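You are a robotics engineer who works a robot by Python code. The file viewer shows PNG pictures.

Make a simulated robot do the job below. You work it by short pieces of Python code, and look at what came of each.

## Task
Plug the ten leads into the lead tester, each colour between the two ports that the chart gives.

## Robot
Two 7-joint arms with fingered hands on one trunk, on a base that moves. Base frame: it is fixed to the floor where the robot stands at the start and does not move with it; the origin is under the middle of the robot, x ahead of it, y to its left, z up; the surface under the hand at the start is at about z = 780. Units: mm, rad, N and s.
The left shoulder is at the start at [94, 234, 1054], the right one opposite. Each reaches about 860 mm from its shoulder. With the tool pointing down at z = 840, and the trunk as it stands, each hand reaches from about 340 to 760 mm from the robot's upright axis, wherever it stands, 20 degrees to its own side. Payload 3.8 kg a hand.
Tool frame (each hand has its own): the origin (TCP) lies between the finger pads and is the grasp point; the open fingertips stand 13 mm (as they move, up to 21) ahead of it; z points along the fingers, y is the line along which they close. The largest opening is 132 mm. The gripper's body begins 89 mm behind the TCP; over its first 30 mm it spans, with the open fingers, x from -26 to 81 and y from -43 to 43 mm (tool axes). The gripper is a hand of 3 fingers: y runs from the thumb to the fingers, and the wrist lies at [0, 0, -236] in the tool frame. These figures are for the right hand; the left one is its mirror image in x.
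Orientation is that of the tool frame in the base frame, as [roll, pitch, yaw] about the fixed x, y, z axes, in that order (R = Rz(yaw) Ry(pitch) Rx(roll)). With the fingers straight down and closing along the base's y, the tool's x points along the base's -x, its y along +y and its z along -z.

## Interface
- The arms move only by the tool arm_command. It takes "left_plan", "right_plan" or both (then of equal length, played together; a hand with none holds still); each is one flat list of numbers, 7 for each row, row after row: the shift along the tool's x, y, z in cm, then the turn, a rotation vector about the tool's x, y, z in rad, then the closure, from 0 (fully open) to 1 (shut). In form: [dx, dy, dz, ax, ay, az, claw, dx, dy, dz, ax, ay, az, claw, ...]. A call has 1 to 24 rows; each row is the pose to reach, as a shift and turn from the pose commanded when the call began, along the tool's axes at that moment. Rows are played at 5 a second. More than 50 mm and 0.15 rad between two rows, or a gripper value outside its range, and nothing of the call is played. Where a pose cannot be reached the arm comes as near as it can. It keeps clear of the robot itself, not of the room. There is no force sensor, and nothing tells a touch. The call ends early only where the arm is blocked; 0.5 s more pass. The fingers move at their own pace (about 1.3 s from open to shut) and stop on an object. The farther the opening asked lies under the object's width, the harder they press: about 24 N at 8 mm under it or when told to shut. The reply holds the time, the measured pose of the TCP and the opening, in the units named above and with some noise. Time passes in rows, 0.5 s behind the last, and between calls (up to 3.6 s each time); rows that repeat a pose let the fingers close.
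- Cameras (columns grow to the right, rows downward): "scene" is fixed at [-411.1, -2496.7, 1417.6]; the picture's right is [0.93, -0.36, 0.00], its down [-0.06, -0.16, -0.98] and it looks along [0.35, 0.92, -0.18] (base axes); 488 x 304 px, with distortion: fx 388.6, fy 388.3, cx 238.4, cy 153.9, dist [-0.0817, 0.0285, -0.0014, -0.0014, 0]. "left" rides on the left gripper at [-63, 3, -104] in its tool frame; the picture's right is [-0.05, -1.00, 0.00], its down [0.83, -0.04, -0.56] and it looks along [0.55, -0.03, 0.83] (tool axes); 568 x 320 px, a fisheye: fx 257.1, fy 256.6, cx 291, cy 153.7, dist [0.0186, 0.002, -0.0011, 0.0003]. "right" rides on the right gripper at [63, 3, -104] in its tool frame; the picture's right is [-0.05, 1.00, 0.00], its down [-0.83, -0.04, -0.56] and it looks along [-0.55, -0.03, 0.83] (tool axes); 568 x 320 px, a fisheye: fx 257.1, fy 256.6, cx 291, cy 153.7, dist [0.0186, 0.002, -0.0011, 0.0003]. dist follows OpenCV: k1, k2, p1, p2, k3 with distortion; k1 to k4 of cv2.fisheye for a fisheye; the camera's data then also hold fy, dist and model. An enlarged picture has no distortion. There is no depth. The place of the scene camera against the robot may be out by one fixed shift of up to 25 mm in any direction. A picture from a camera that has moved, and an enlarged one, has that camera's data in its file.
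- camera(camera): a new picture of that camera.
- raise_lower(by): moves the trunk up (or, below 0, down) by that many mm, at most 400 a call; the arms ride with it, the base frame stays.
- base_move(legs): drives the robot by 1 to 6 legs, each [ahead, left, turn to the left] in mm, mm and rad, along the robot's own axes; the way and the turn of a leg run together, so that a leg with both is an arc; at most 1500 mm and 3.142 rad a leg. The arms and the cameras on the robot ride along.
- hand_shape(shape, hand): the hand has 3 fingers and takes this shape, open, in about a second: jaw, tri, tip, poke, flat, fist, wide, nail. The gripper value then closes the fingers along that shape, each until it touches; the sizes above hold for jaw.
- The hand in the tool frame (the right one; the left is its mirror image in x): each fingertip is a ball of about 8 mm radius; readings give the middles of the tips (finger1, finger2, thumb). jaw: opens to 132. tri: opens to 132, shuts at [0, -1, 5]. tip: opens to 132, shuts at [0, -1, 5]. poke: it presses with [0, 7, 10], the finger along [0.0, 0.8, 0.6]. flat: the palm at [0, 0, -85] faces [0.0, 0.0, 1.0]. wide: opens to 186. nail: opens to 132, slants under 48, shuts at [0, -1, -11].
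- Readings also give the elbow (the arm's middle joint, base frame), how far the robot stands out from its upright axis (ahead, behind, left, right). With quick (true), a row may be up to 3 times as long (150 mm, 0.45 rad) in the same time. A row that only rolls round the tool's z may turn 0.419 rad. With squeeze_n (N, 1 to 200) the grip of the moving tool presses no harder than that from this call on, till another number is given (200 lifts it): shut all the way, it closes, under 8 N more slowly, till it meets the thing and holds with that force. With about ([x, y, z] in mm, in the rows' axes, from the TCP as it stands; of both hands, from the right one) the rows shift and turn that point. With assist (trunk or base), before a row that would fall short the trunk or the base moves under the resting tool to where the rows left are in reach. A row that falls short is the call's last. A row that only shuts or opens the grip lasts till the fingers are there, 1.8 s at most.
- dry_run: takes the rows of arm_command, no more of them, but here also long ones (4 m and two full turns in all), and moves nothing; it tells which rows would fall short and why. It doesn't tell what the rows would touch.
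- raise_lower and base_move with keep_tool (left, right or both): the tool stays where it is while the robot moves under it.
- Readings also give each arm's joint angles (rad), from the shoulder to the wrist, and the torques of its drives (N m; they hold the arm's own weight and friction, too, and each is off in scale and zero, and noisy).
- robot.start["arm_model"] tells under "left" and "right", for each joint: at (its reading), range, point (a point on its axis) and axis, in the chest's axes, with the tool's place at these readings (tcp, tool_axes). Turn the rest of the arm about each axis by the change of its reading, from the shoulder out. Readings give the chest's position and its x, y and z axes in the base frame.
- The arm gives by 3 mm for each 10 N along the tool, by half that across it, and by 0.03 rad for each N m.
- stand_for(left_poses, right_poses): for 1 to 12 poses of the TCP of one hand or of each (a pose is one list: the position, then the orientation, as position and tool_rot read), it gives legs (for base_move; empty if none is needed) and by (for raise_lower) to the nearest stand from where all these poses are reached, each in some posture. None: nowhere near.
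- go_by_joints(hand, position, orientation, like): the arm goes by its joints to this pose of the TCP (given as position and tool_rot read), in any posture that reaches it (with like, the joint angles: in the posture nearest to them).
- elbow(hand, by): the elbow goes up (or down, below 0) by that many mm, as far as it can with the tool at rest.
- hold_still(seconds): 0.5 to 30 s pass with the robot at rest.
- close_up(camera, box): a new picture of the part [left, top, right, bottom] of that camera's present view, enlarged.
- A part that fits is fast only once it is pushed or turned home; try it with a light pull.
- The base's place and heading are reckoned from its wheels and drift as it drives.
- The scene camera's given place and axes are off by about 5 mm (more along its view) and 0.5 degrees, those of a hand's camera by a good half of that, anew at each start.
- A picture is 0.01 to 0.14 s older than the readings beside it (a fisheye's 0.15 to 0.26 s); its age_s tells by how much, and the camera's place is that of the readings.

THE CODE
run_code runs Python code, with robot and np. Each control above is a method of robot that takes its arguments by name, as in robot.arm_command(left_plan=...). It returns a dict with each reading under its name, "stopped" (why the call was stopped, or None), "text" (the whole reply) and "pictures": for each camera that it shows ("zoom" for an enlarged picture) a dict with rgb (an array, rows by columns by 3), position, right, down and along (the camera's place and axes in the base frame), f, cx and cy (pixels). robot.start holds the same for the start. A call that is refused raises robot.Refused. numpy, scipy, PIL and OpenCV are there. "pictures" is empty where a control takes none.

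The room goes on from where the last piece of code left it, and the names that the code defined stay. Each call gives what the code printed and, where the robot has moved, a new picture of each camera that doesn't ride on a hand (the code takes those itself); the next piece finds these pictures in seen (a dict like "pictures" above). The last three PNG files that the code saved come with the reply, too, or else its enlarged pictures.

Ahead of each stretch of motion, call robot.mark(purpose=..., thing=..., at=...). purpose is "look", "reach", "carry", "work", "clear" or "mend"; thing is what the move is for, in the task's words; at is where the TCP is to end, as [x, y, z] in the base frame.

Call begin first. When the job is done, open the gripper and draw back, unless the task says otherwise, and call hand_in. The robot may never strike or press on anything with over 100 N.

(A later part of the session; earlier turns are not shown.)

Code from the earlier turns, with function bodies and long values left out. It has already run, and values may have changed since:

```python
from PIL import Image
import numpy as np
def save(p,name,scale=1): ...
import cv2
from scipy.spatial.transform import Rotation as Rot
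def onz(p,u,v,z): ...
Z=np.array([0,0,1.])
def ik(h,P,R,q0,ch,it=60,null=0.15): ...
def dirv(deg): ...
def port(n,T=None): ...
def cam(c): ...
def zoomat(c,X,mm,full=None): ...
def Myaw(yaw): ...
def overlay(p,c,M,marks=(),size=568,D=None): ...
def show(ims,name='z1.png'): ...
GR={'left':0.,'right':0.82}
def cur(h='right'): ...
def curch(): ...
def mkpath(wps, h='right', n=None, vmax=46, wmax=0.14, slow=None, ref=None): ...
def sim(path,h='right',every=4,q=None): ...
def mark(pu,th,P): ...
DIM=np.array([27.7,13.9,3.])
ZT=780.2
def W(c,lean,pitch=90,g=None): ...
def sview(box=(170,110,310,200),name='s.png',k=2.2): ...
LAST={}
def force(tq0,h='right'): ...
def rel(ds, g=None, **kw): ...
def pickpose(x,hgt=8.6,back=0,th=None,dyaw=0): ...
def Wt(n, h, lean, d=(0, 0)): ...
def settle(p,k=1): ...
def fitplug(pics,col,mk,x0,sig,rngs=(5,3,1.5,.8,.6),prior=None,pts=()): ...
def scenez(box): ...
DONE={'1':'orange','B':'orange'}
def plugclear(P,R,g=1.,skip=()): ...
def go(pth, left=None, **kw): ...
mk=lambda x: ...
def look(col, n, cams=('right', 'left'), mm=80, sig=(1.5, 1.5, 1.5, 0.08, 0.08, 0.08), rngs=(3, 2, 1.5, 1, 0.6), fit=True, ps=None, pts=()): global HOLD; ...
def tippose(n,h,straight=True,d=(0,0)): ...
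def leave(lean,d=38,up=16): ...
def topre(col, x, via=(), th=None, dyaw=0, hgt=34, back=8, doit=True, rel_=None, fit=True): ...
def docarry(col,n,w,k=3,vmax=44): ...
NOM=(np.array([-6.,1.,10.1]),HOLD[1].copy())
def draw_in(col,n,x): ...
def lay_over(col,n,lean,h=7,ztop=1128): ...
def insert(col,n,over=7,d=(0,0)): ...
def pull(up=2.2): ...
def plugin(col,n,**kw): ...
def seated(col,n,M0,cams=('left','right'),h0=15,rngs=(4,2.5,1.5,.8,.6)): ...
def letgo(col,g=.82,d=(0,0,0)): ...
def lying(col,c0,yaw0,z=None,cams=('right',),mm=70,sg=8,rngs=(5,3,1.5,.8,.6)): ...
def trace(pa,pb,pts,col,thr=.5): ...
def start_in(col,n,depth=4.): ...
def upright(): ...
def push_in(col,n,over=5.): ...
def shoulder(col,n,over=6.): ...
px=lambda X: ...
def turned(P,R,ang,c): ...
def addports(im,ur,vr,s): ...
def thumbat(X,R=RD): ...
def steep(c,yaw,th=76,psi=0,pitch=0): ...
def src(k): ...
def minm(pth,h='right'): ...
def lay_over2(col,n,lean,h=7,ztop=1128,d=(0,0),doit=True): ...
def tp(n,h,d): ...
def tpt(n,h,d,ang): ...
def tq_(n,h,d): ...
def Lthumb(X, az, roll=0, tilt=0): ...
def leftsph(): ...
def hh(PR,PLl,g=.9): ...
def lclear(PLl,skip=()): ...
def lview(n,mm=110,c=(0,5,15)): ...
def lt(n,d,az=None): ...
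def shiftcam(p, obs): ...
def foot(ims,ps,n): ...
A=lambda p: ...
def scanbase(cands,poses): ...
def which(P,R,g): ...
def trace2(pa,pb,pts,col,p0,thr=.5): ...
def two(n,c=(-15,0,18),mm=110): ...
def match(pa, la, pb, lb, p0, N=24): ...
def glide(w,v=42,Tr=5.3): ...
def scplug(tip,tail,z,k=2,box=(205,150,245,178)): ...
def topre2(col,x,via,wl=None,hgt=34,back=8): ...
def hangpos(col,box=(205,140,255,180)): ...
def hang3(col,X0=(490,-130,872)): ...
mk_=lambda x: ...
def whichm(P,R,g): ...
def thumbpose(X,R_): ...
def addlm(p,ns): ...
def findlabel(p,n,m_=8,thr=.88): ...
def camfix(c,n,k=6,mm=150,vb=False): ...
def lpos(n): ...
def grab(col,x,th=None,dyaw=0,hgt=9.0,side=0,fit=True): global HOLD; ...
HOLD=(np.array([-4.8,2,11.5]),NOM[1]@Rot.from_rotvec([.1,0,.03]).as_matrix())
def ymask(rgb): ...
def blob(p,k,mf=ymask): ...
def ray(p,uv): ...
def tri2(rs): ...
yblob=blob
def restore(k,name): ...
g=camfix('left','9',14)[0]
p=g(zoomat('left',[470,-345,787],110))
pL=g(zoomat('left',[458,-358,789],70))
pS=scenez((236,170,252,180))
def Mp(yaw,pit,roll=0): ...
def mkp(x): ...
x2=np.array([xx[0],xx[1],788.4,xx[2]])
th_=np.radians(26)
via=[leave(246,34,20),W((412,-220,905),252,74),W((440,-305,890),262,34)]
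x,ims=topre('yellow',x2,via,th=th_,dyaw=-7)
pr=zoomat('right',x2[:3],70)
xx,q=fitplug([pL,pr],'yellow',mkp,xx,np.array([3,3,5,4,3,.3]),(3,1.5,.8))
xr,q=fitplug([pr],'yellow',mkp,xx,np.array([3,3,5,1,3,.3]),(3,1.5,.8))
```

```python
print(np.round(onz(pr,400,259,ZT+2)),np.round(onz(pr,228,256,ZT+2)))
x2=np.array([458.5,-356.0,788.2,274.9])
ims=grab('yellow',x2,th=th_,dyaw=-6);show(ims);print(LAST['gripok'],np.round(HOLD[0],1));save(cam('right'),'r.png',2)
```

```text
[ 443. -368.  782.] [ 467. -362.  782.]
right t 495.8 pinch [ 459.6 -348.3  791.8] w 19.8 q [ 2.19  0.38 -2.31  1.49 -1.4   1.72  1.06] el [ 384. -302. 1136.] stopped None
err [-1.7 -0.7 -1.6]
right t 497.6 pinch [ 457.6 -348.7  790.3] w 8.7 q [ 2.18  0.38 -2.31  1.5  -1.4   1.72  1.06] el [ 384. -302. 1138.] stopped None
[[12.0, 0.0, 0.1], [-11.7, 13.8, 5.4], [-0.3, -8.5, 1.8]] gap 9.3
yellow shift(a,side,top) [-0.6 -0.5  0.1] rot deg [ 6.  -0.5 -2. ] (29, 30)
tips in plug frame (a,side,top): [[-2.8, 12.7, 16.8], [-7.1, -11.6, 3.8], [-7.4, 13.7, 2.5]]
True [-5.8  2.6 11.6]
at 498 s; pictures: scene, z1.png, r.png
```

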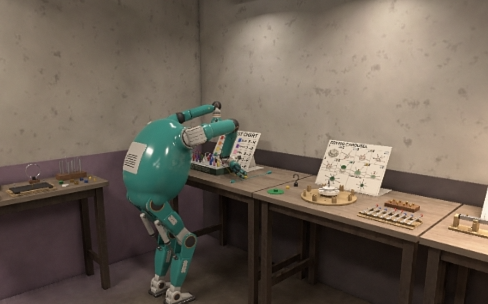

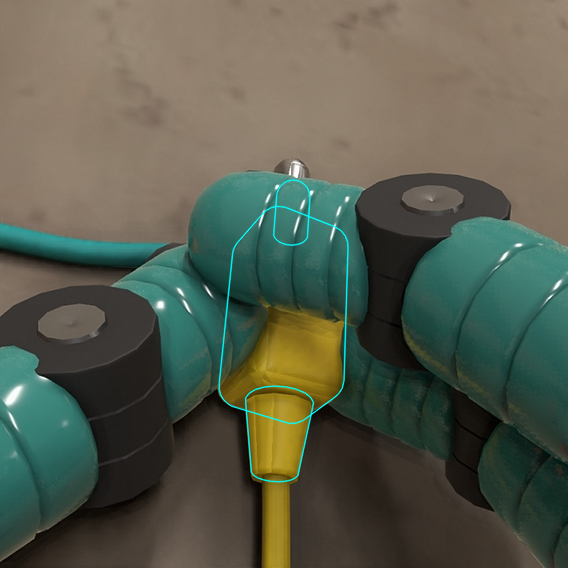

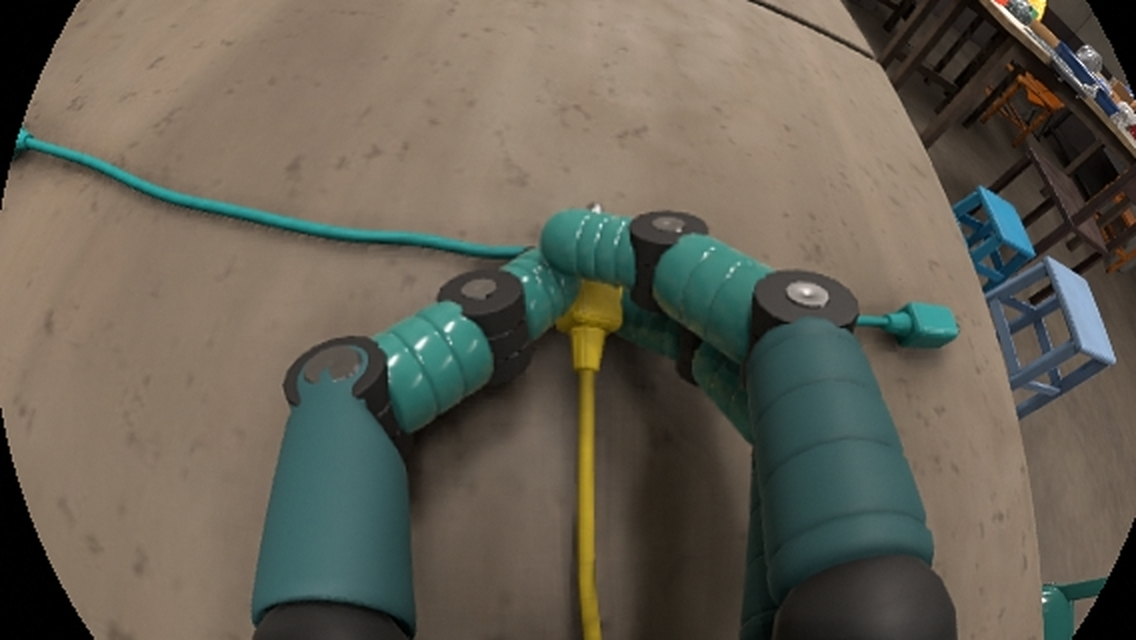

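```python
HOLD=(np.array([-4.8,2,11.5]),NOM[1]@Rot.from_rotvec([.1,0,.03]).as_matrix())
for ln in(215,222,229,236,243): print(ln,plugclear(*Wt('8',-9.6,ln)),plugclear(*Wt('8',-9.6,ln),.85),plugclear(*Wt('8',10,ln)))
P,R=cur()
w=[(P+Z*22+dirv(95)*3,R),W((470,-300,885),268,16),W((500,-205,975),262,48),W((520,-120,1005),250,76),W((510,-58,965),236,88),Wt('8',48,229),Wt('8',22,229)]
pth=settle(mkpath(w,vmax=44,wmax=.145,slow=3),2);sim(pth,every=3)
print([hh(a,cur('left'))[0] for a in pth]);print([plugclear(*a)[0] for a in pth])
print([round(np.linalg.norm(a[0]+a[1]@(HOLD[0]-HOLD[1][:,0]*24)-port('K')-Z*39)) for a in pth])
```

```text
215 (5, '9') (5, '9') (7, '9')
222 (6, '9') (8, '9') (7, '9')
229 (5, '9') (11, '9') (6, '9')
236 (3, '9') (12, '9') (5, '9')
243 (0, '9') (8, '9') (5, '9')
2 [ 2.36  0.59 -2.14  1.64 -1.34  1.69  0.99] e0 m0.32 [ 371. -351. 1211.]
5 [ 2.46  0.78 -1.94  1.6  -1.19  1.59  0.88] e0 m0.41 [ 348. -400. 1254.]
8 [ 2.42  0.88 -1.72  1.52 -1.09  1.46  0.9 ] e0 m0.54 [ 342. -431. 1252.]
11 [ 2.34  0.95 -1.57  1.64 -1.15  1.16  1.17] e0 m0.63 [ 342. -458. 1234.]
14 [ 2.25  0.87 -1.64  1.86 -1.55  0.79  1.73] e0 m0.66 [ 359. -442. 1205.]
17 [ 2.14  0.84 -1.64  1.86 -1.67  0.74  1.74] e0 m0.65 [ 369. -440. 1171.]
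20 [ 2.11  0.84 -1.61  1.86 -1.69  0.76  1.74] e0 m0.65 [ 371. -442. 1161.]
21 rows; clearance {'table': (23, 0), 'tester': (32, 0), 'chart': (126, 0), 'wall': (294, 10), 'hook': (316, 0)}
[np.float64(186.6), np.float64(173.2), np.float64(172.6), np.float64(176.6), np.float64(175.5), np.float64(180.3), np.float64(185.7), np.float64(192.2), np.float64(195.0), np.float64(183.2), np.float64(171.1), np.float64(153.4), np.float64(137.9), np.float64(125.5), np.float64(122.1), np.float64(124.3), np.float64(129.0), np.float64(132.1), np.float64(134.0), np.float64(134.0), np.float64(134.0)]
[27, 68, 99, 99, 99, 99, 99, 99, 99, 99, 99, 99, 99, 85, 51, 29, 17, 13, 11, 11, 11]
[221, 201, 186, 172, 161, 155, 156, 160, 165, 173, 180, 182, 176, 163, 142, 130, 124, 121, 120, 120, 120]
at 498 s; pictures: none, as the robot has not moved
```

```python
w=[(P+Z*22+dirv(95)*3,R),W((470,-300,885),268,16),W((500,-205,975),262,48),W((520,-120,1005),250,76),W((508,-56,965),235,88),Wt('8',58,228),Wt('8',35,227)]
ok=docarry('yellow','8',w)
pa,pb=two('8',(0,0,30),130)
ims=look('yellow','8',ps=[pa,pb],sig=(2,2,2,.1,.1,.1));show(foot(ims,(pa,pb),'8'))
save(scenez((195,140,245,175)),'s.png',2);save(cam('left'),'l.png',2)
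```

```text
21 rows; clearance {'table': (23, 0), 'tester': (32, 0), 'chart': (126, 0), 'wall': (294, 10), 'hook': (316, 0)}
every row is in reach
right t 501.9 pinch [496.2 -36.5 897.3] w 5.8 q [ 2.42  0.79 -1.96  1.87 -1.52  0.5   1.8 ] el [ 355. -406. 1243.] stopped None
ports seen 3 6 dlt [ 0.2 -0.8  0.5]
yellow 8 loc [] d [-2.7  0.7 -0.1] [-1.7  1.   2.8] (112, 120) tip-port [ 1.1  0.3 38.6] tilt [ 2.6 -0.9] hold [-5.9  0.9  9.2] [0.53 0.11 0.84]
t face 229.0283578728819
at 502 s; pictures: scene, z1.png, s.png, l.png
```

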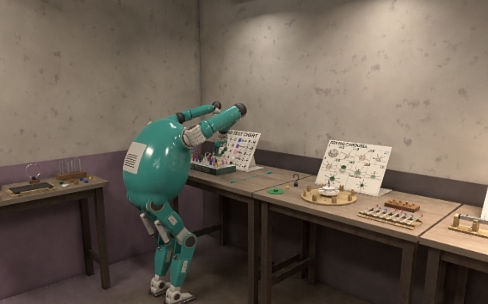

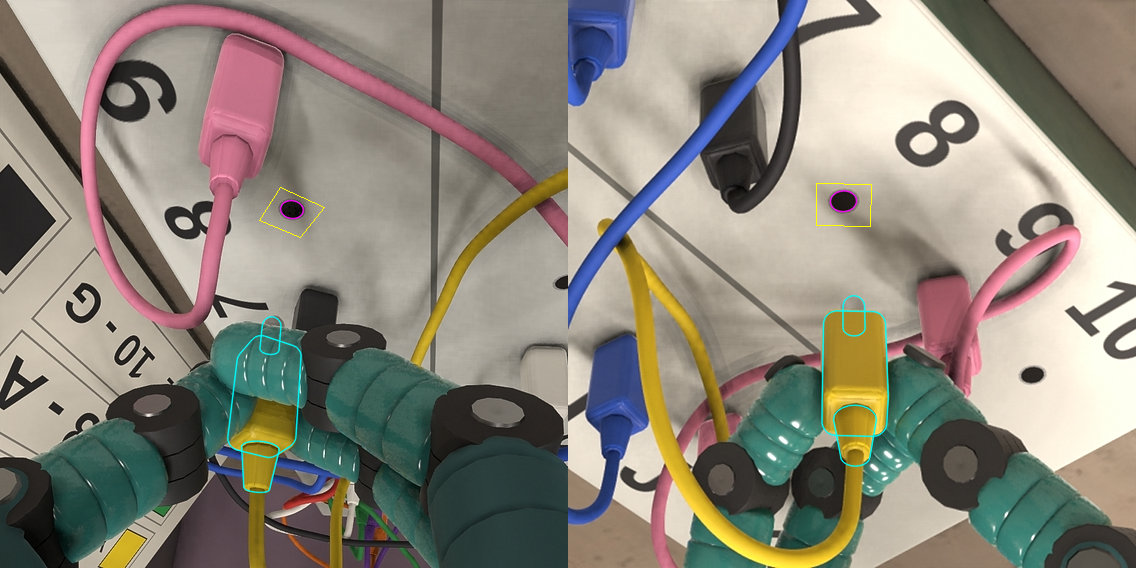

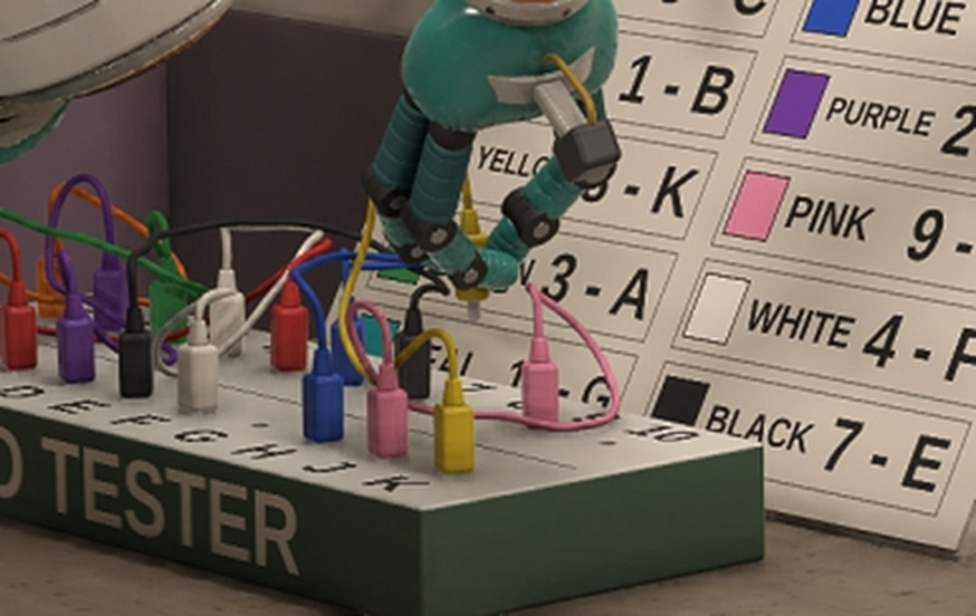

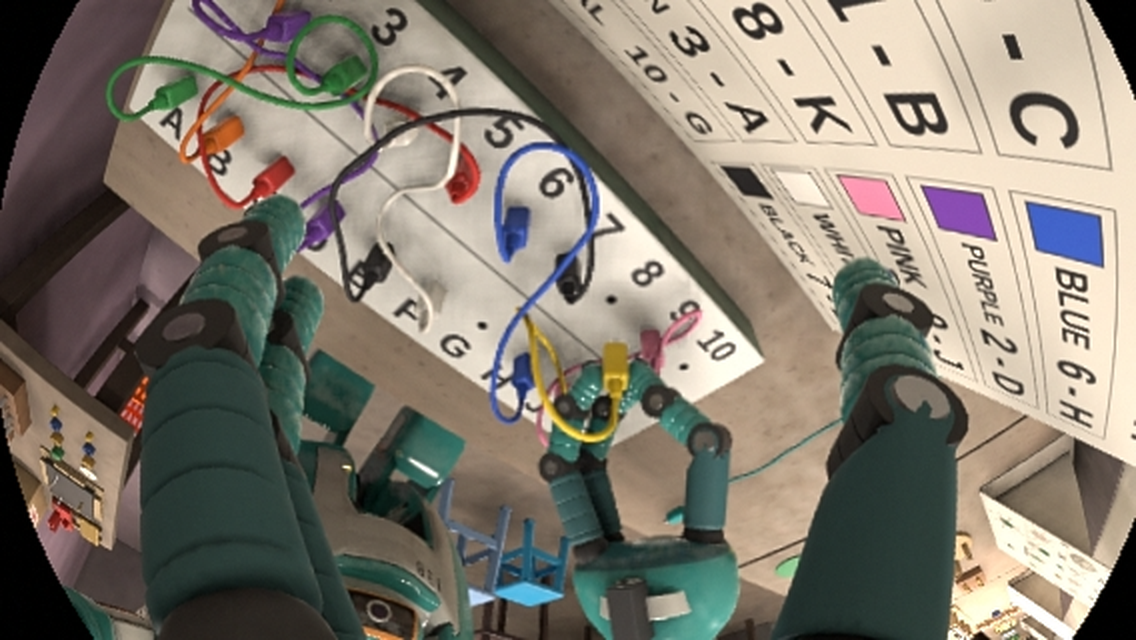

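```python
print(plugclear(*tippose('8',-9.6)),plugclear(*tippose('8',10)))
ims=start_in('yellow','8',depth=4.5);show(ims);save(scenez((195,140,245,175)),'s.png',2);save(cam('left'),'l.png',2)
```

```text
(7, '9') (7, '9')
right t 504.5 pinch [497.4 -38.5 857.7] w 4.6 q [ 2.32  0.77 -1.97  1.83 -1.56  0.44  1.79] el [ 365. -407. 1210.] stopped None
start: lag [ 1.  -1.2  3.5] F [0.  0.7 4.6]
yellow 8 [(4, [-0.6, -0.2, 1.0]), (2, [1.2, 0.3, -0.8])] gap 6.85 off [ 0.1 -0.3] tilt [ 2.3 -0.9] (109, 117)
tips in plug frame (a,side,top): [[2.2, 13.0, 14.8], [-5.5, -12.6, 2.0], [-3.7, 12.6, 2.0]]
at 504 s; pictures: scene, z1.png, s.png, l.png
```

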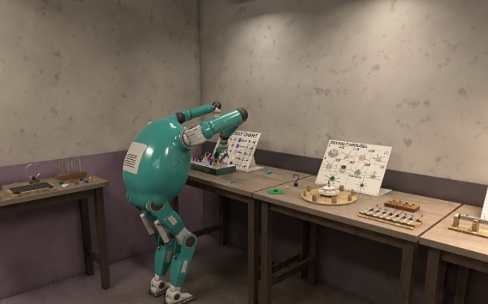

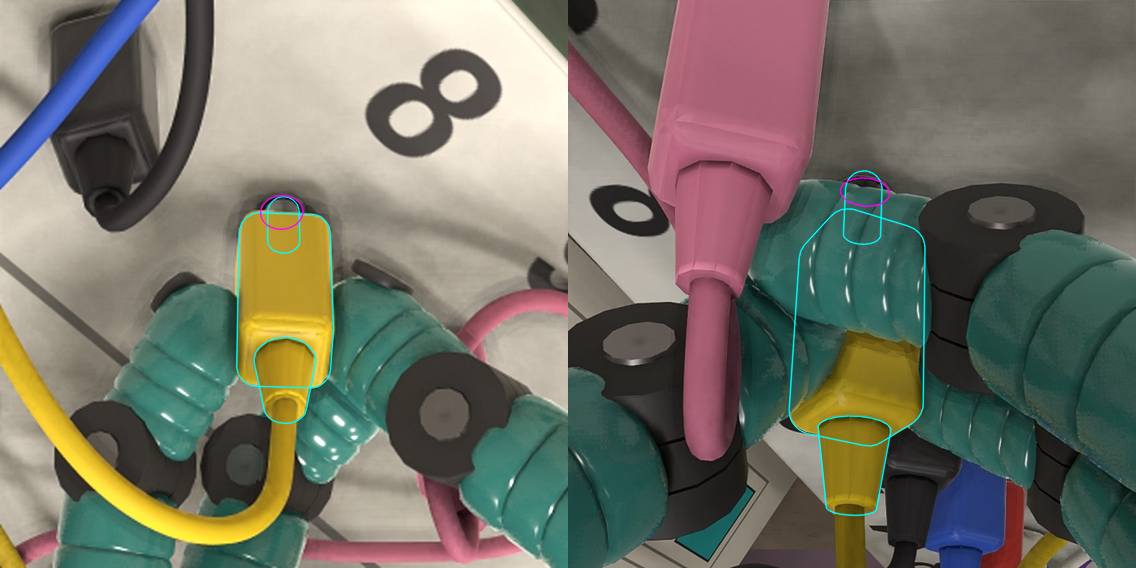

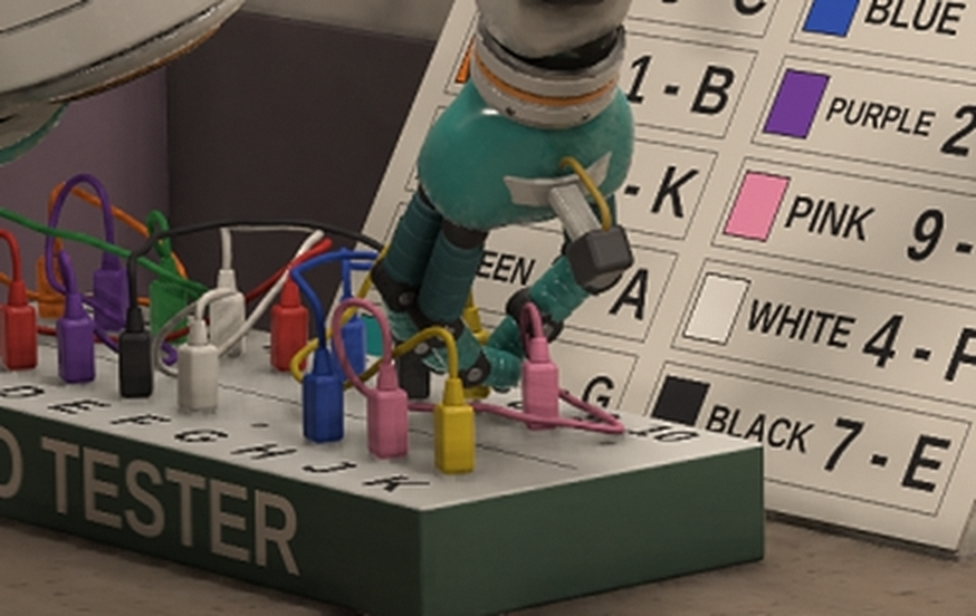

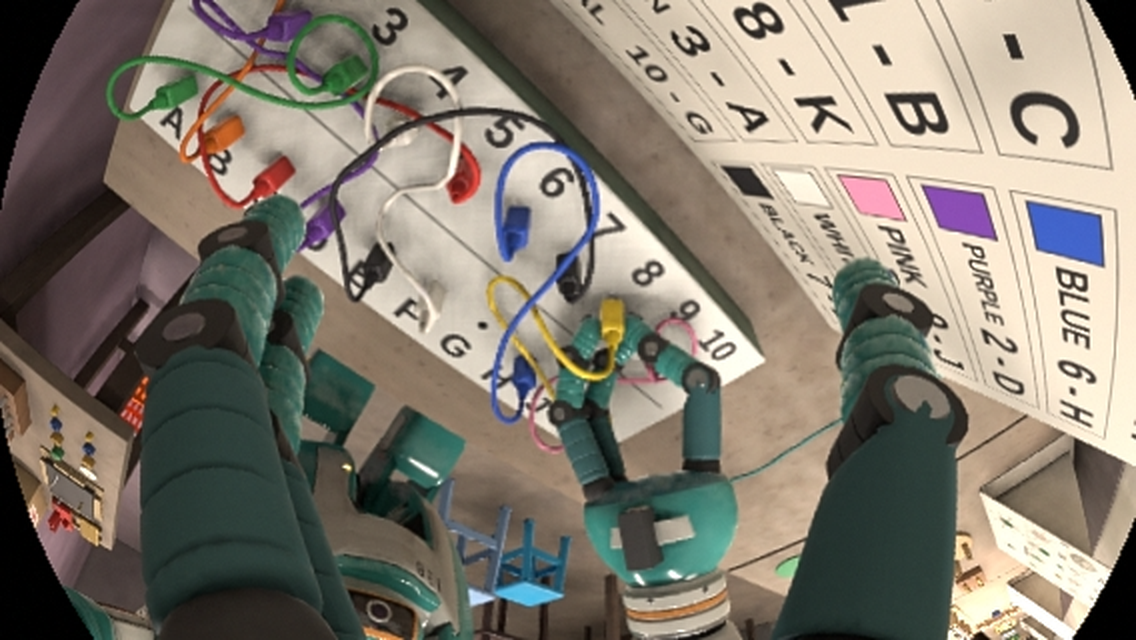

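```python
ims=push_in('yellow','8',over=6.5);show(ims)
```

```text
e [ 1.  -0.4  0. ] off [-0.4 -1.5 -3.8]
right t 505.9 pinch [498.8 -38.5 849.2] w 5.0 q [ 2.31  0.76 -1.98  1.83 -1.59  0.43  1.81] el [ 368. -407. 1205.] stopped None
F [1.2 2.  8. ]
yellow 8 [(3, [-0.7, 0.2, 0.7]), (2, [0.6, -0.0, 0.5])] gap -0.04 off [-0.1 -0.2] tilt [ 1.9 -0.8] (103, 114)
tips in plug frame (a,side,top): [[2.6, 14.3, 14.0], [-5.0, -11.9, 2.2], [-3.4, 13.4, 1.3]]
at 506 s; pictures: scene, z1.png
```

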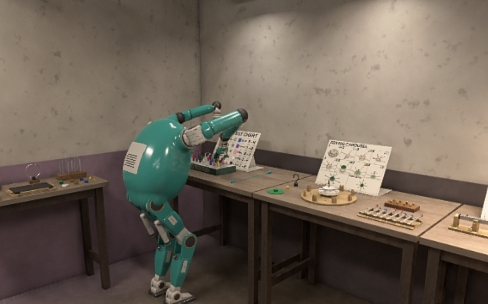

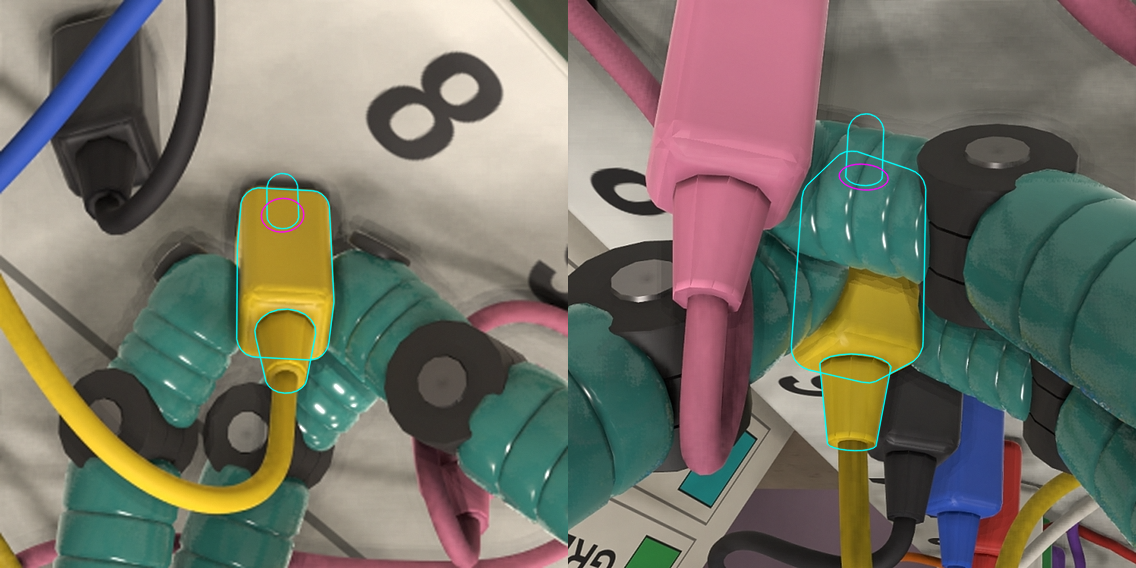

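```python
M0=LAST['seat'][2];e=upright();print(e);rel([e*.6-Z*1.2,e-Z*2.2,e-Z*2.2]);print('F',force(LAST['tq']));ims=seated('yellow','8',M0,h0=14);show(ims)
```

```text
[ 0.60962578 -0.24321285  0.        ]
right t 506.6 pinch [499.  -38.4 848.7] w 5.1 q [ 2.3   0.76 -1.98  1.82 -1.59  0.42  1.81] el [ 366. -405. 1204.] stopped None
F [-0.3  0.7 10.7]
yellow 8 [(3, [-0.6, 0.9, -0.2]), (2, [2.2, 0.3, -0.5])] gap -0.30 off [-0.1  0. ] tilt [0.2 0.3] (112, 116)
tips in plug frame (a,side,top): [[3.5, 15.3, 12.5], [-3.4, -11.3, 1.2], [-2.6, 13.9, -0.2]]
at 507 s; pictures: scene, z1.png
```

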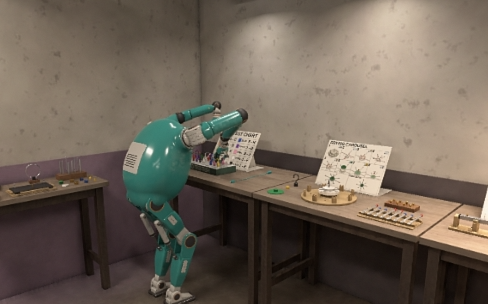

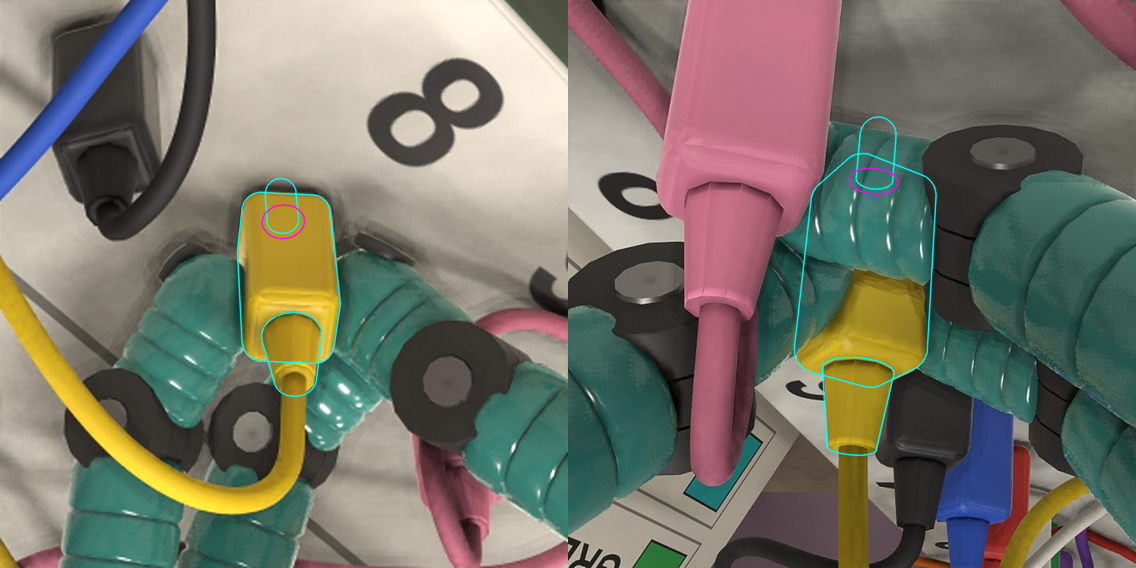

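```python
DONE['8']='yellow'
xt=np.array([322,-377,787.4,184.])
P,R=cur();g0=GR['right'];GR['right']=.83
via=[(P+dirv(225)*8+Z*14,R),(P+dirv(215)*26+Z*42,R),W((450,-85,950),224,86),W((385,-230,950),212,56),W((345,-340,880),194,20)]
pth=settle(mkpath(via+[(*pickpose(xt,34,8),.83)],slow=6),2);q=sim(pth,every=3)
print([plugclear(*a,skip=('8',)) for a in pth[:9]])
print([plugclear(*a,skip=('8',)) for a in [(P,R,.83)]+mkpath(via[:2],n=8)])
GR['right']=g0
q_,e,m,_=ik('right',*pickpose(xt,9),q,curch(),it=40,null=.04);print(np.round(q_,2),round(m,2))
```

```text
2 [ 2.43  0.93 -1.81  2.07 -1.65  0.74  2.1 ] e0 m0.44 [ 335. -448. 1252.]
5 [ 2.43  1.07 -1.68  2.18 -1.4   1.14  2.18] e0 m0.33 [ 315. -489. 1255.]
8 [ 2.37  1.19 -1.68  2.09 -1.09  1.45  2.01] e0 m0.42 [ 303. -524. 1238.]
11 [ 2.26  1.19 -1.84  1.93 -0.94  1.58  1.95] e0 m0.43 [ 312. -531. 1209.]
14 [ 2.07  1.08 -2.01  1.63 -0.79  1.69  1.82] e0 m0.32 [ 337. -518. 1156.]
17 [ 2.01  1.02 -2.07  1.5  -0.72  1.72  1.75] e0 m0.29 [ 347. -507. 1133.]
18 [ 2.01  1.02 -2.07  1.5  -0.72  1.72  1.75] e0 m0.29 [ 347. -507. 1133.]
19 rows; clearance {'table': (26, 18), 'tester': (19, 0), 'chart': (121, 0), 'wall': (280, 18), 'hook': (241, 16)}
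[(7, '9'), (30, '9'), (51, 'J'), (63, 'J'), (64, 'K'), (77, 'K'), (96, 'K'), (99, None), (99, None)]
[(10, '9'), (10, '9'), (8, '9'), (8, '9'), (7, '9'), (8, '9'), (9, '9'), (12, '9'), (14, '9')]
[ 1.94  1.01 -2.04  1.5  -0.76  1.69  1.76] 0.32
at 507 s; pictures: none, as the robot has not moved
```

```python
letgo('yellow',g=.83)
P,R=cur()
via=[(P+dirv(225)*8+Z*14,R),(P+dirv(215)*26+Z*42,R),W((450,-85,950),224,86),W((385,-230,950),212,56),W((345,-340,880),194,20)]
mark('clear','yellow lead',via[2][0])
pre=pickpose(xt,34,8);pa_=mkpath(via[:2],vmax=16);P0=cur()
# one path: slow while between the plugs, then on to the teal plug
pth=settle(mkpath(via+[(*pre,.83)],slow=6),2);pth=[(*via[0],.83)]+pth if np.linalg.norm(pth[0][0]-P)>22 else pth
mark('reach','teal lead',pickpose(xt,9)[0]);go(pth)
x,ims=lying('teal',xt,xt[3],z=787.4,mm=75);show(ims)
save(scenez((195,140,245,175)),'s.png',2);save(cam('left'),'l.png',2)
```

```text
right t 508.3 pinch [500.8 -38.7 850.4] w 23.2 q [ 2.31  0.75 -1.99  1.81 -1.56  0.42  1.79] el [ 367. -402. 1209.] stopped None
right t 512.4 pinch [ 336.1 -376.1  814.8] w 23.1 q [ 2.1   0.98 -2.22  1.51 -0.65  1.66  1.7 ] el [ 351. -493. 1149.] stopped None
teal [ 323.9 -377.3  787.2  190.4] (101, 105)
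at 512 s; pictures: scene, z1.png, s.png, l.png
```

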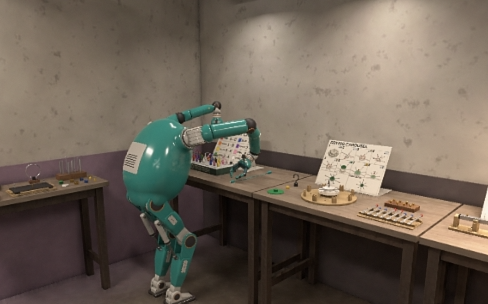

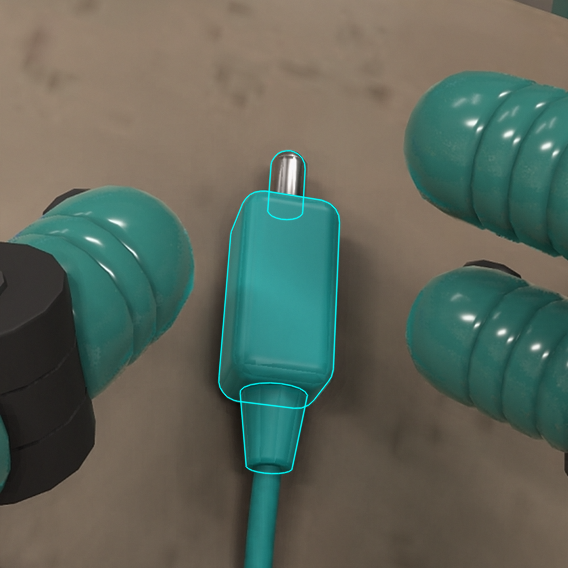

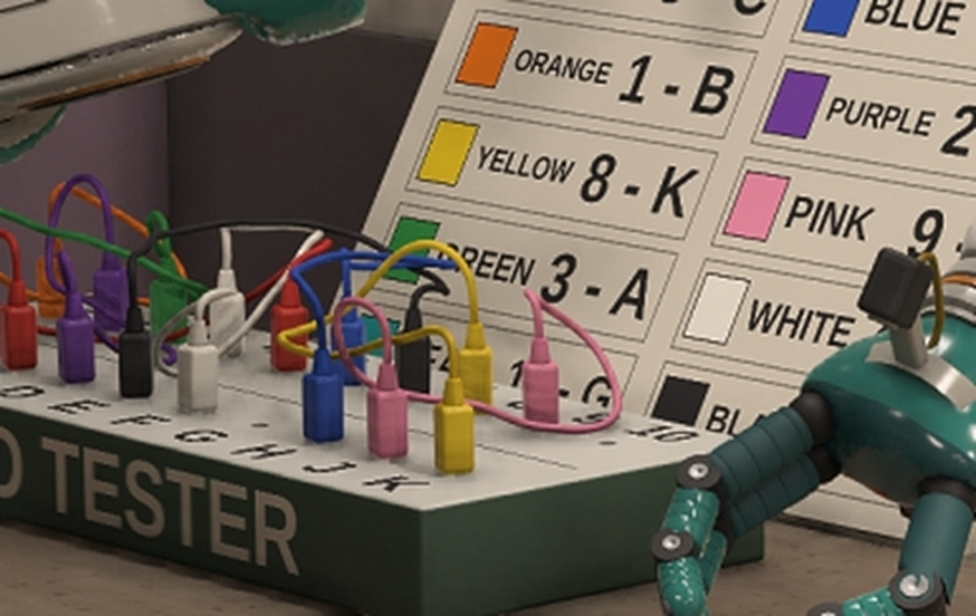

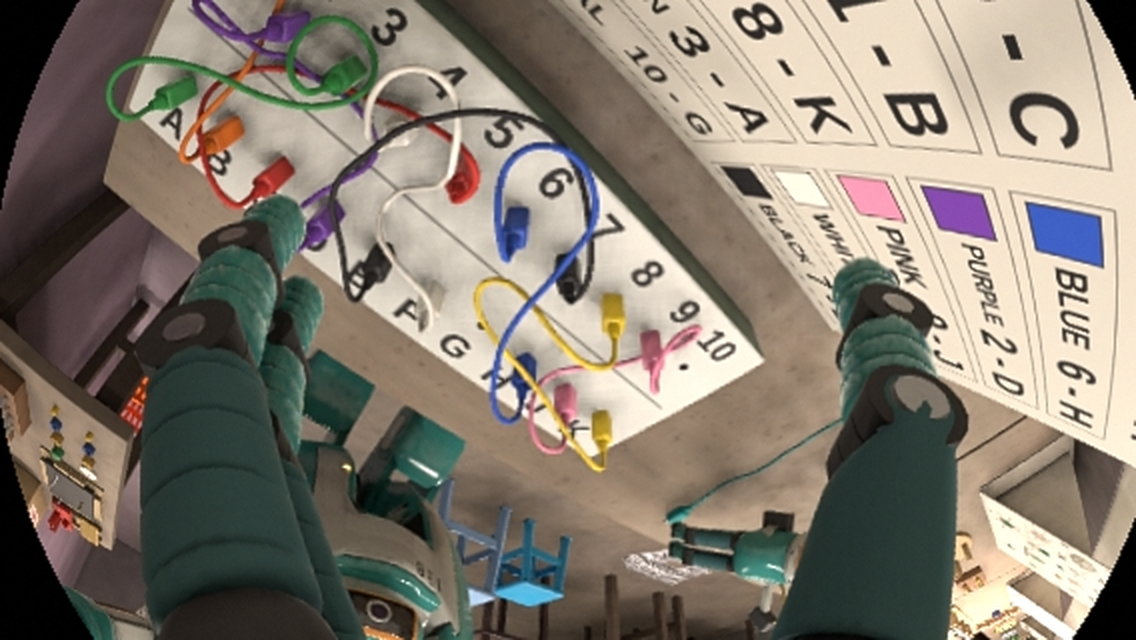

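```python
ims=grab('teal',x,dyaw=-2,fit=False);show(ims);print(LAST['gripok'],np.round(HOLD[0],1))
gL=camfix('left','10',14)[0];pL10=gL(zoomat('left',port('10')+[0,15,10],110));pLG=gL(zoomat('left',port('G')+[15,0,20],150))
Image.fromarray(np.hstack([pL10['rgb'],pLG['rgb']])).save('l.png')
```

```text
right t 513.7 pinch [ 330.3 -375.4  789.7] w 18.6 q [ 2.05  0.93 -2.21  1.51 -0.7   1.63  1.65] el [ 360. -483. 1137.] stopped None
err [ 0.5 -0.6 -0.4]
right t 515.4 pinch [ 330.4 -375.6  789.2] w 9.2 q [ 2.05  0.93 -2.21  1.5  -0.7   1.63  1.65] el [ 360. -483. 1137.] stopped None
[[12.4, 4.7, 1.7], [-12.0, 14.2, 4.9], [-0.4, -10.2, 2.9]] gap 11.1
teal shift(a,side,top) [-0.  0. -0.] rot deg [ 0. -0. -0.] (6, 20)
tips in plug frame (a,side,top): [[1.4, 5.9, 18.8], [-7.2, -13.2, 2.8], [-6.6, 13.9, 2.7]]
True [-4.8  2.3 11.1]
at 515 s; pictures: scene, z1.png, l.png
```

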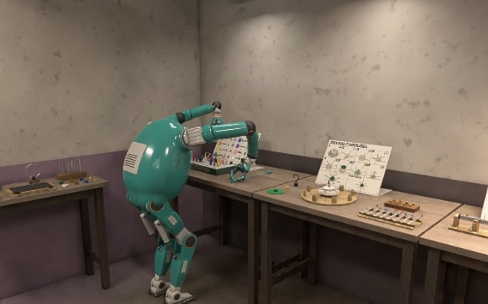

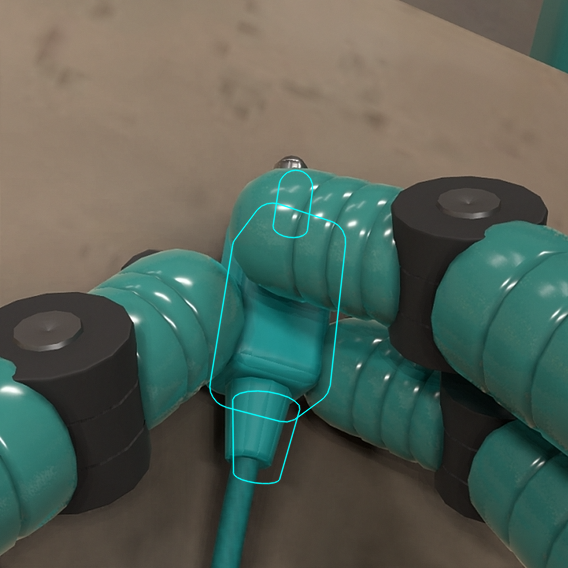

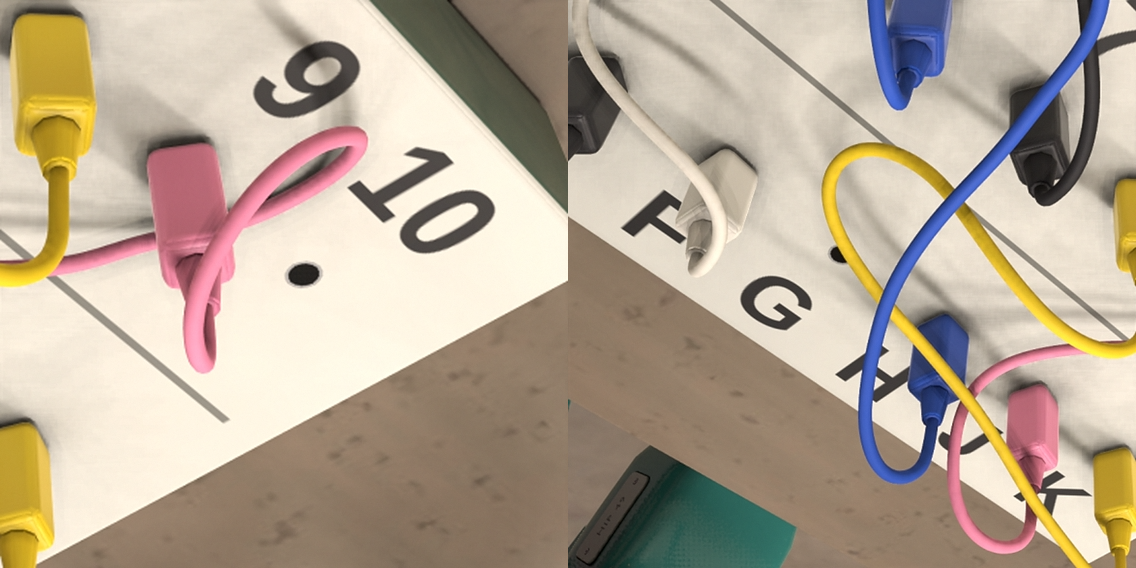

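```python
HOLD=(np.array([-4.6,2,12]),NOM[1]@Rot.from_rotvec([.1,0,.03]).as_matrix())
for ln in(236,246,256): print(ln,plugclear(*Wt('10',-9.6,ln)),plugclear(*Wt('10',-9.6,ln),.85))
P,R=cur()
w1=[(P+Z*20,R),W((375,-378,900),196,25),W((428,-380,1020),216,60),W((448,-378,1066),232,82),W((452,-372,1078),238,88)]
w2=[W((458,-335,1046),239,89),W((468,-268,1000),242,90),W((483,-185,945),245,90),W((492,-132,900),246,90),Wt('10',14,246)]
pth=mkpath(w1,vmax=42,slow=6);q=sim(pth,every=3)
pth=mkpath(w1+w2,vmax=40,slow=3);q=sim(pth,every=4);print(min(hh(a,cur('left'))[0] for a in pth))
```

```text
236 (24, '9') (24, '9')
246 (26, '9') (26, '9')
256 (29, '9') (29, '9')
2 [ 2.21  1.14 -2.05  1.71 -0.84  1.66  1.78] e0 m0.34 [ 325. -524. 1190.]
5 [ 2.4   1.34 -1.92  1.89 -1.    1.62  1.74] e0 m0.39 [ 273. -563. 1232.]
8 [ 2.47  1.53 -1.73  1.98 -1.11  1.59  1.56] e0 m0.42 [ 223. -600. 1237.]
11 [ 2.39  1.72 -1.52  2.03 -1.13  1.44  1.27] e0 m0.48 [ 175. -633. 1217.]
14 [ 2.29  1.82 -1.43  1.99 -0.98  1.28  0.9 ] e0 m0.53 [ 148. -647. 1205.]
15 rows; clearance {'table': (20, 0), 'tester': (158, 0), 'chart': (148, 0), 'wall': (287, 0), 'hook': (254, 0)}
3 [ 2.28  1.21 -2.    1.79 -0.91  1.64  1.79] e0 m0.37 [ 308. -538. 1209.]
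7 [ 2.47  1.48 -1.79  1.96 -1.09  1.6   1.61] e0 m0.40 [ 235. -591. 1239.]
11 [ 2.37  1.74 -1.51  2.03 -1.12  1.41  1.22] e0 m0.48 [ 169. -637. 1215.]
15 [ 2.21  1.71 -1.47  2.1  -1.09  1.06  1.01] e0 m0.42 [ 183. -636. 1203.]
19 [ 2.09  1.3  -1.53  2.07 -1.41  0.83  1.3 ] e0 m0.44 [ 294. -566. 1182.]
23 [ 1.97  1.08 -1.52  1.89 -1.4   0.78  1.11] e0 m0.62 [ 341. -519. 1141.]
24 [ 1.94  1.07 -1.5   1.85 -1.34  0.81  0.99] e0 m0.67 [ 343. -518. 1133.]
25 rows; clearance {'table': (21, 0), 'tester': (26, 24), 'chart': (114, 24), 'wall': (287, 0), 'hook': (254, 0)}
187.8
at 515 s; pictures: none, as the robot has not moved
```

```python
mark('carry','teal lead',Wt('10',-9,246)[0])
go(mkpath(w1,vmax=42,slow=6))
save(scenez((215,130,285,188)),'s.png',2);P,R=cur();pr=zoomat('right',[490,-350,795],220);save(pr,'r.png',1.2)
```

```text
right t 519.3 pinch [ 450.8 -370.3 1078. ] w 8.7 q [ 2.58  1.82 -1.76  2.   -0.98  1.24  0.89] el [ 142. -645. 1214.] stopped None
at 520 s; pictures: scene, s.png, r.png
```

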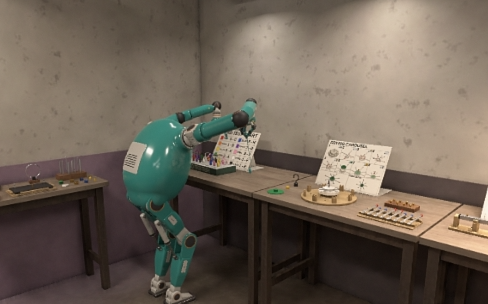

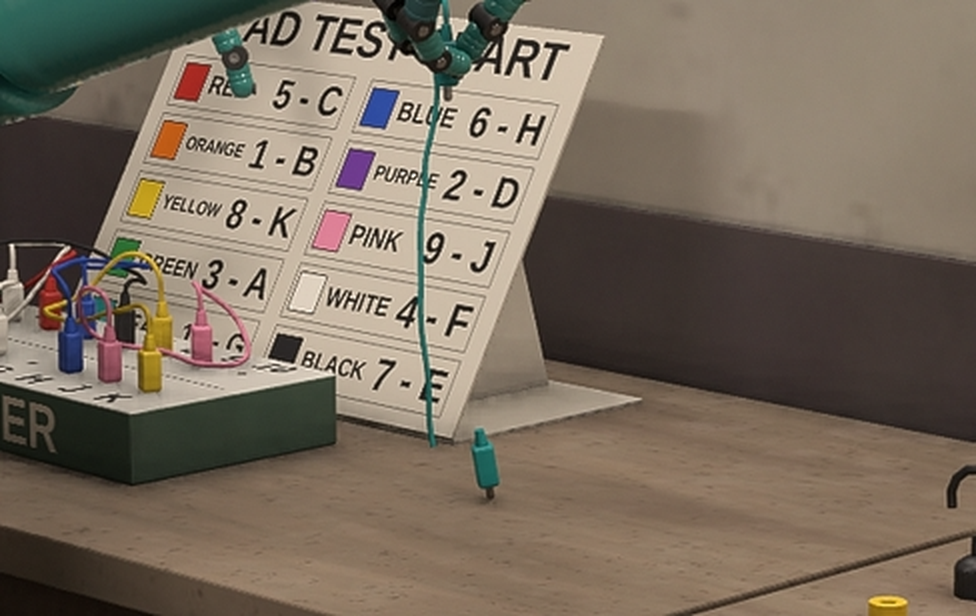

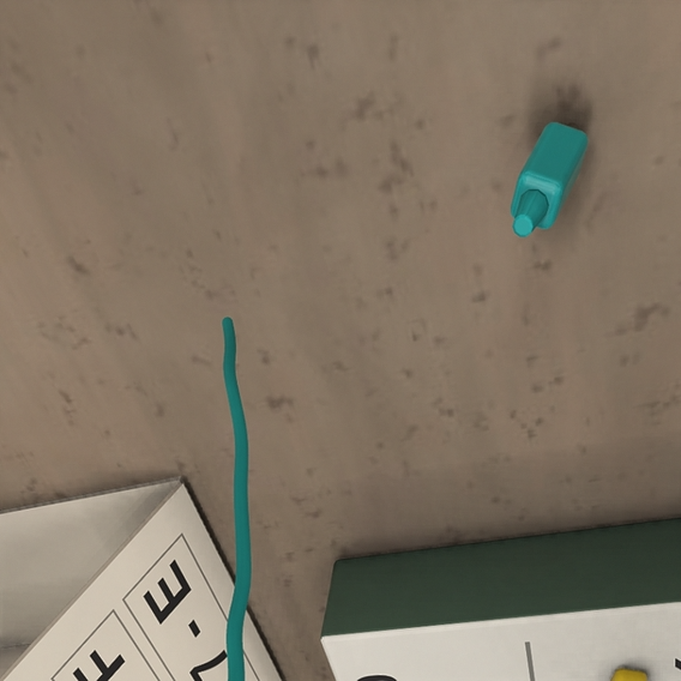

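```python
ims=[scenez((235,150,275,188))['rgb'] for i in range(3)];show(ims)
pr=zoomat('right',[490,-350,795],220);save(pr,'r.png',1.2)
```

```text
at 525 s; pictures: z1.png, r.png
```

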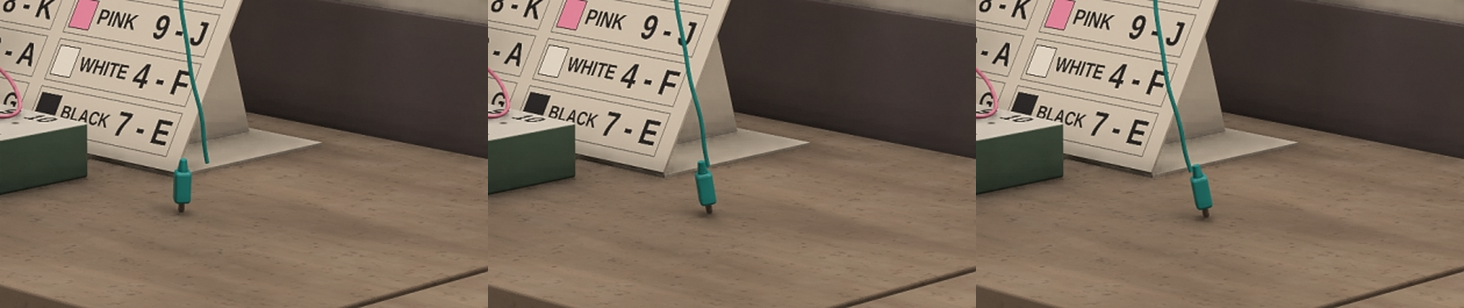

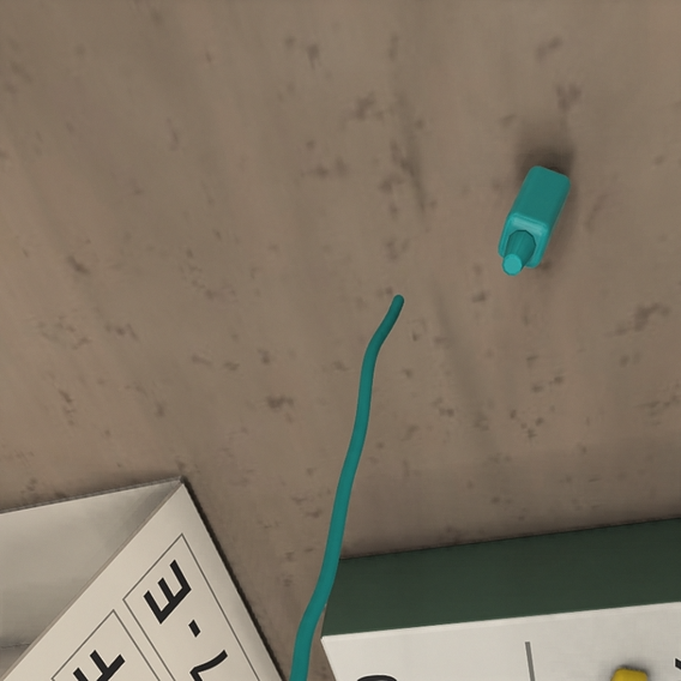

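```python
def tmask(rgb):
    h=cv2.cvtColor(rgb,cv2.COLOR_RGB2HSV);return ((h[...,0]>78)&(h[...,0]<98)&(h[...,1]>130)&(h[...,2]>40)).astype(np.uint8)
for i in range(12):
    pr=zoomat('right',[470,-360,812],200);b=yblob(pr,17,tmask)
    print(np.round(onz(pr,b[0],b[1],812)) if b is not None else None)
save(scenez((235,150,275,188)),'s.png',1.5)
```

```text
[ 513. -359.  812.]
[ 513. -359.  812.]
[ 513. -359.  812.]
[ 513. -359.  812.]
[ 513. -359.  812.]
[ 513. -359.  812.]
[ 513. -359.  812.]
[ 513. -359.  812.]
[ 513. -359.  812.]
[ 513. -359.  812.]
[ 513. -359.  812.]
[ 513. -359.  812.]
at 527 s; pictures: s.png
```

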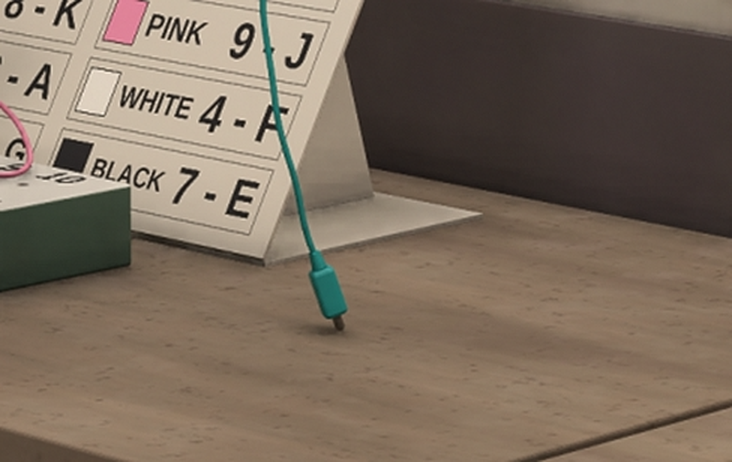

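```python
w2=[W((453,-364,1056),238,88),W((458,-332,1034),239,89),W((468,-268,995),242,90),W((483,-185,943),245,90),W((492,-132,900),247,90),Wt('10',14,248)]
pth=settle(mkpath(w2,vmax=34,slow=3),2);sim(pth,every=0);go(pth)
pa,pb=two('10',(0,0,18),100)
ims=look('teal','10',ps=[pa,pb],fit=False);show(foot(ims,(pa,pb),'10'))
save(scenez((205,145,265,188)),'s.png',2);save(cam('left'),'l.png',2)
```

```text
15 rows; clearance {'table': (77, 14), 'tester': (26, 14), 'chart': (113, 14), 'wall': (315, 14), 'hook': (300, 14)}
right t 531.1 pinch [ 495.8 -119.   877.2] w 5.5 q [ 2.15  1.05 -1.77  1.83 -1.12  0.65  0.83] el [ 340. -501. 1178.] stopped None
ports seen 2 5 dlt [-0.4  0.6 -0.5]
teal 10 loc [] d [0. 0. 0.] [0. 0. 0.] None tip-port [-2.5  3.9 14.3] tilt [0.1 0.3] hold [-4.6  2.  12. ] [0.52 0.16 0.84]
t face 248.2243773666315
at 531 s; pictures: scene, z1.png, s.png, l.png
```

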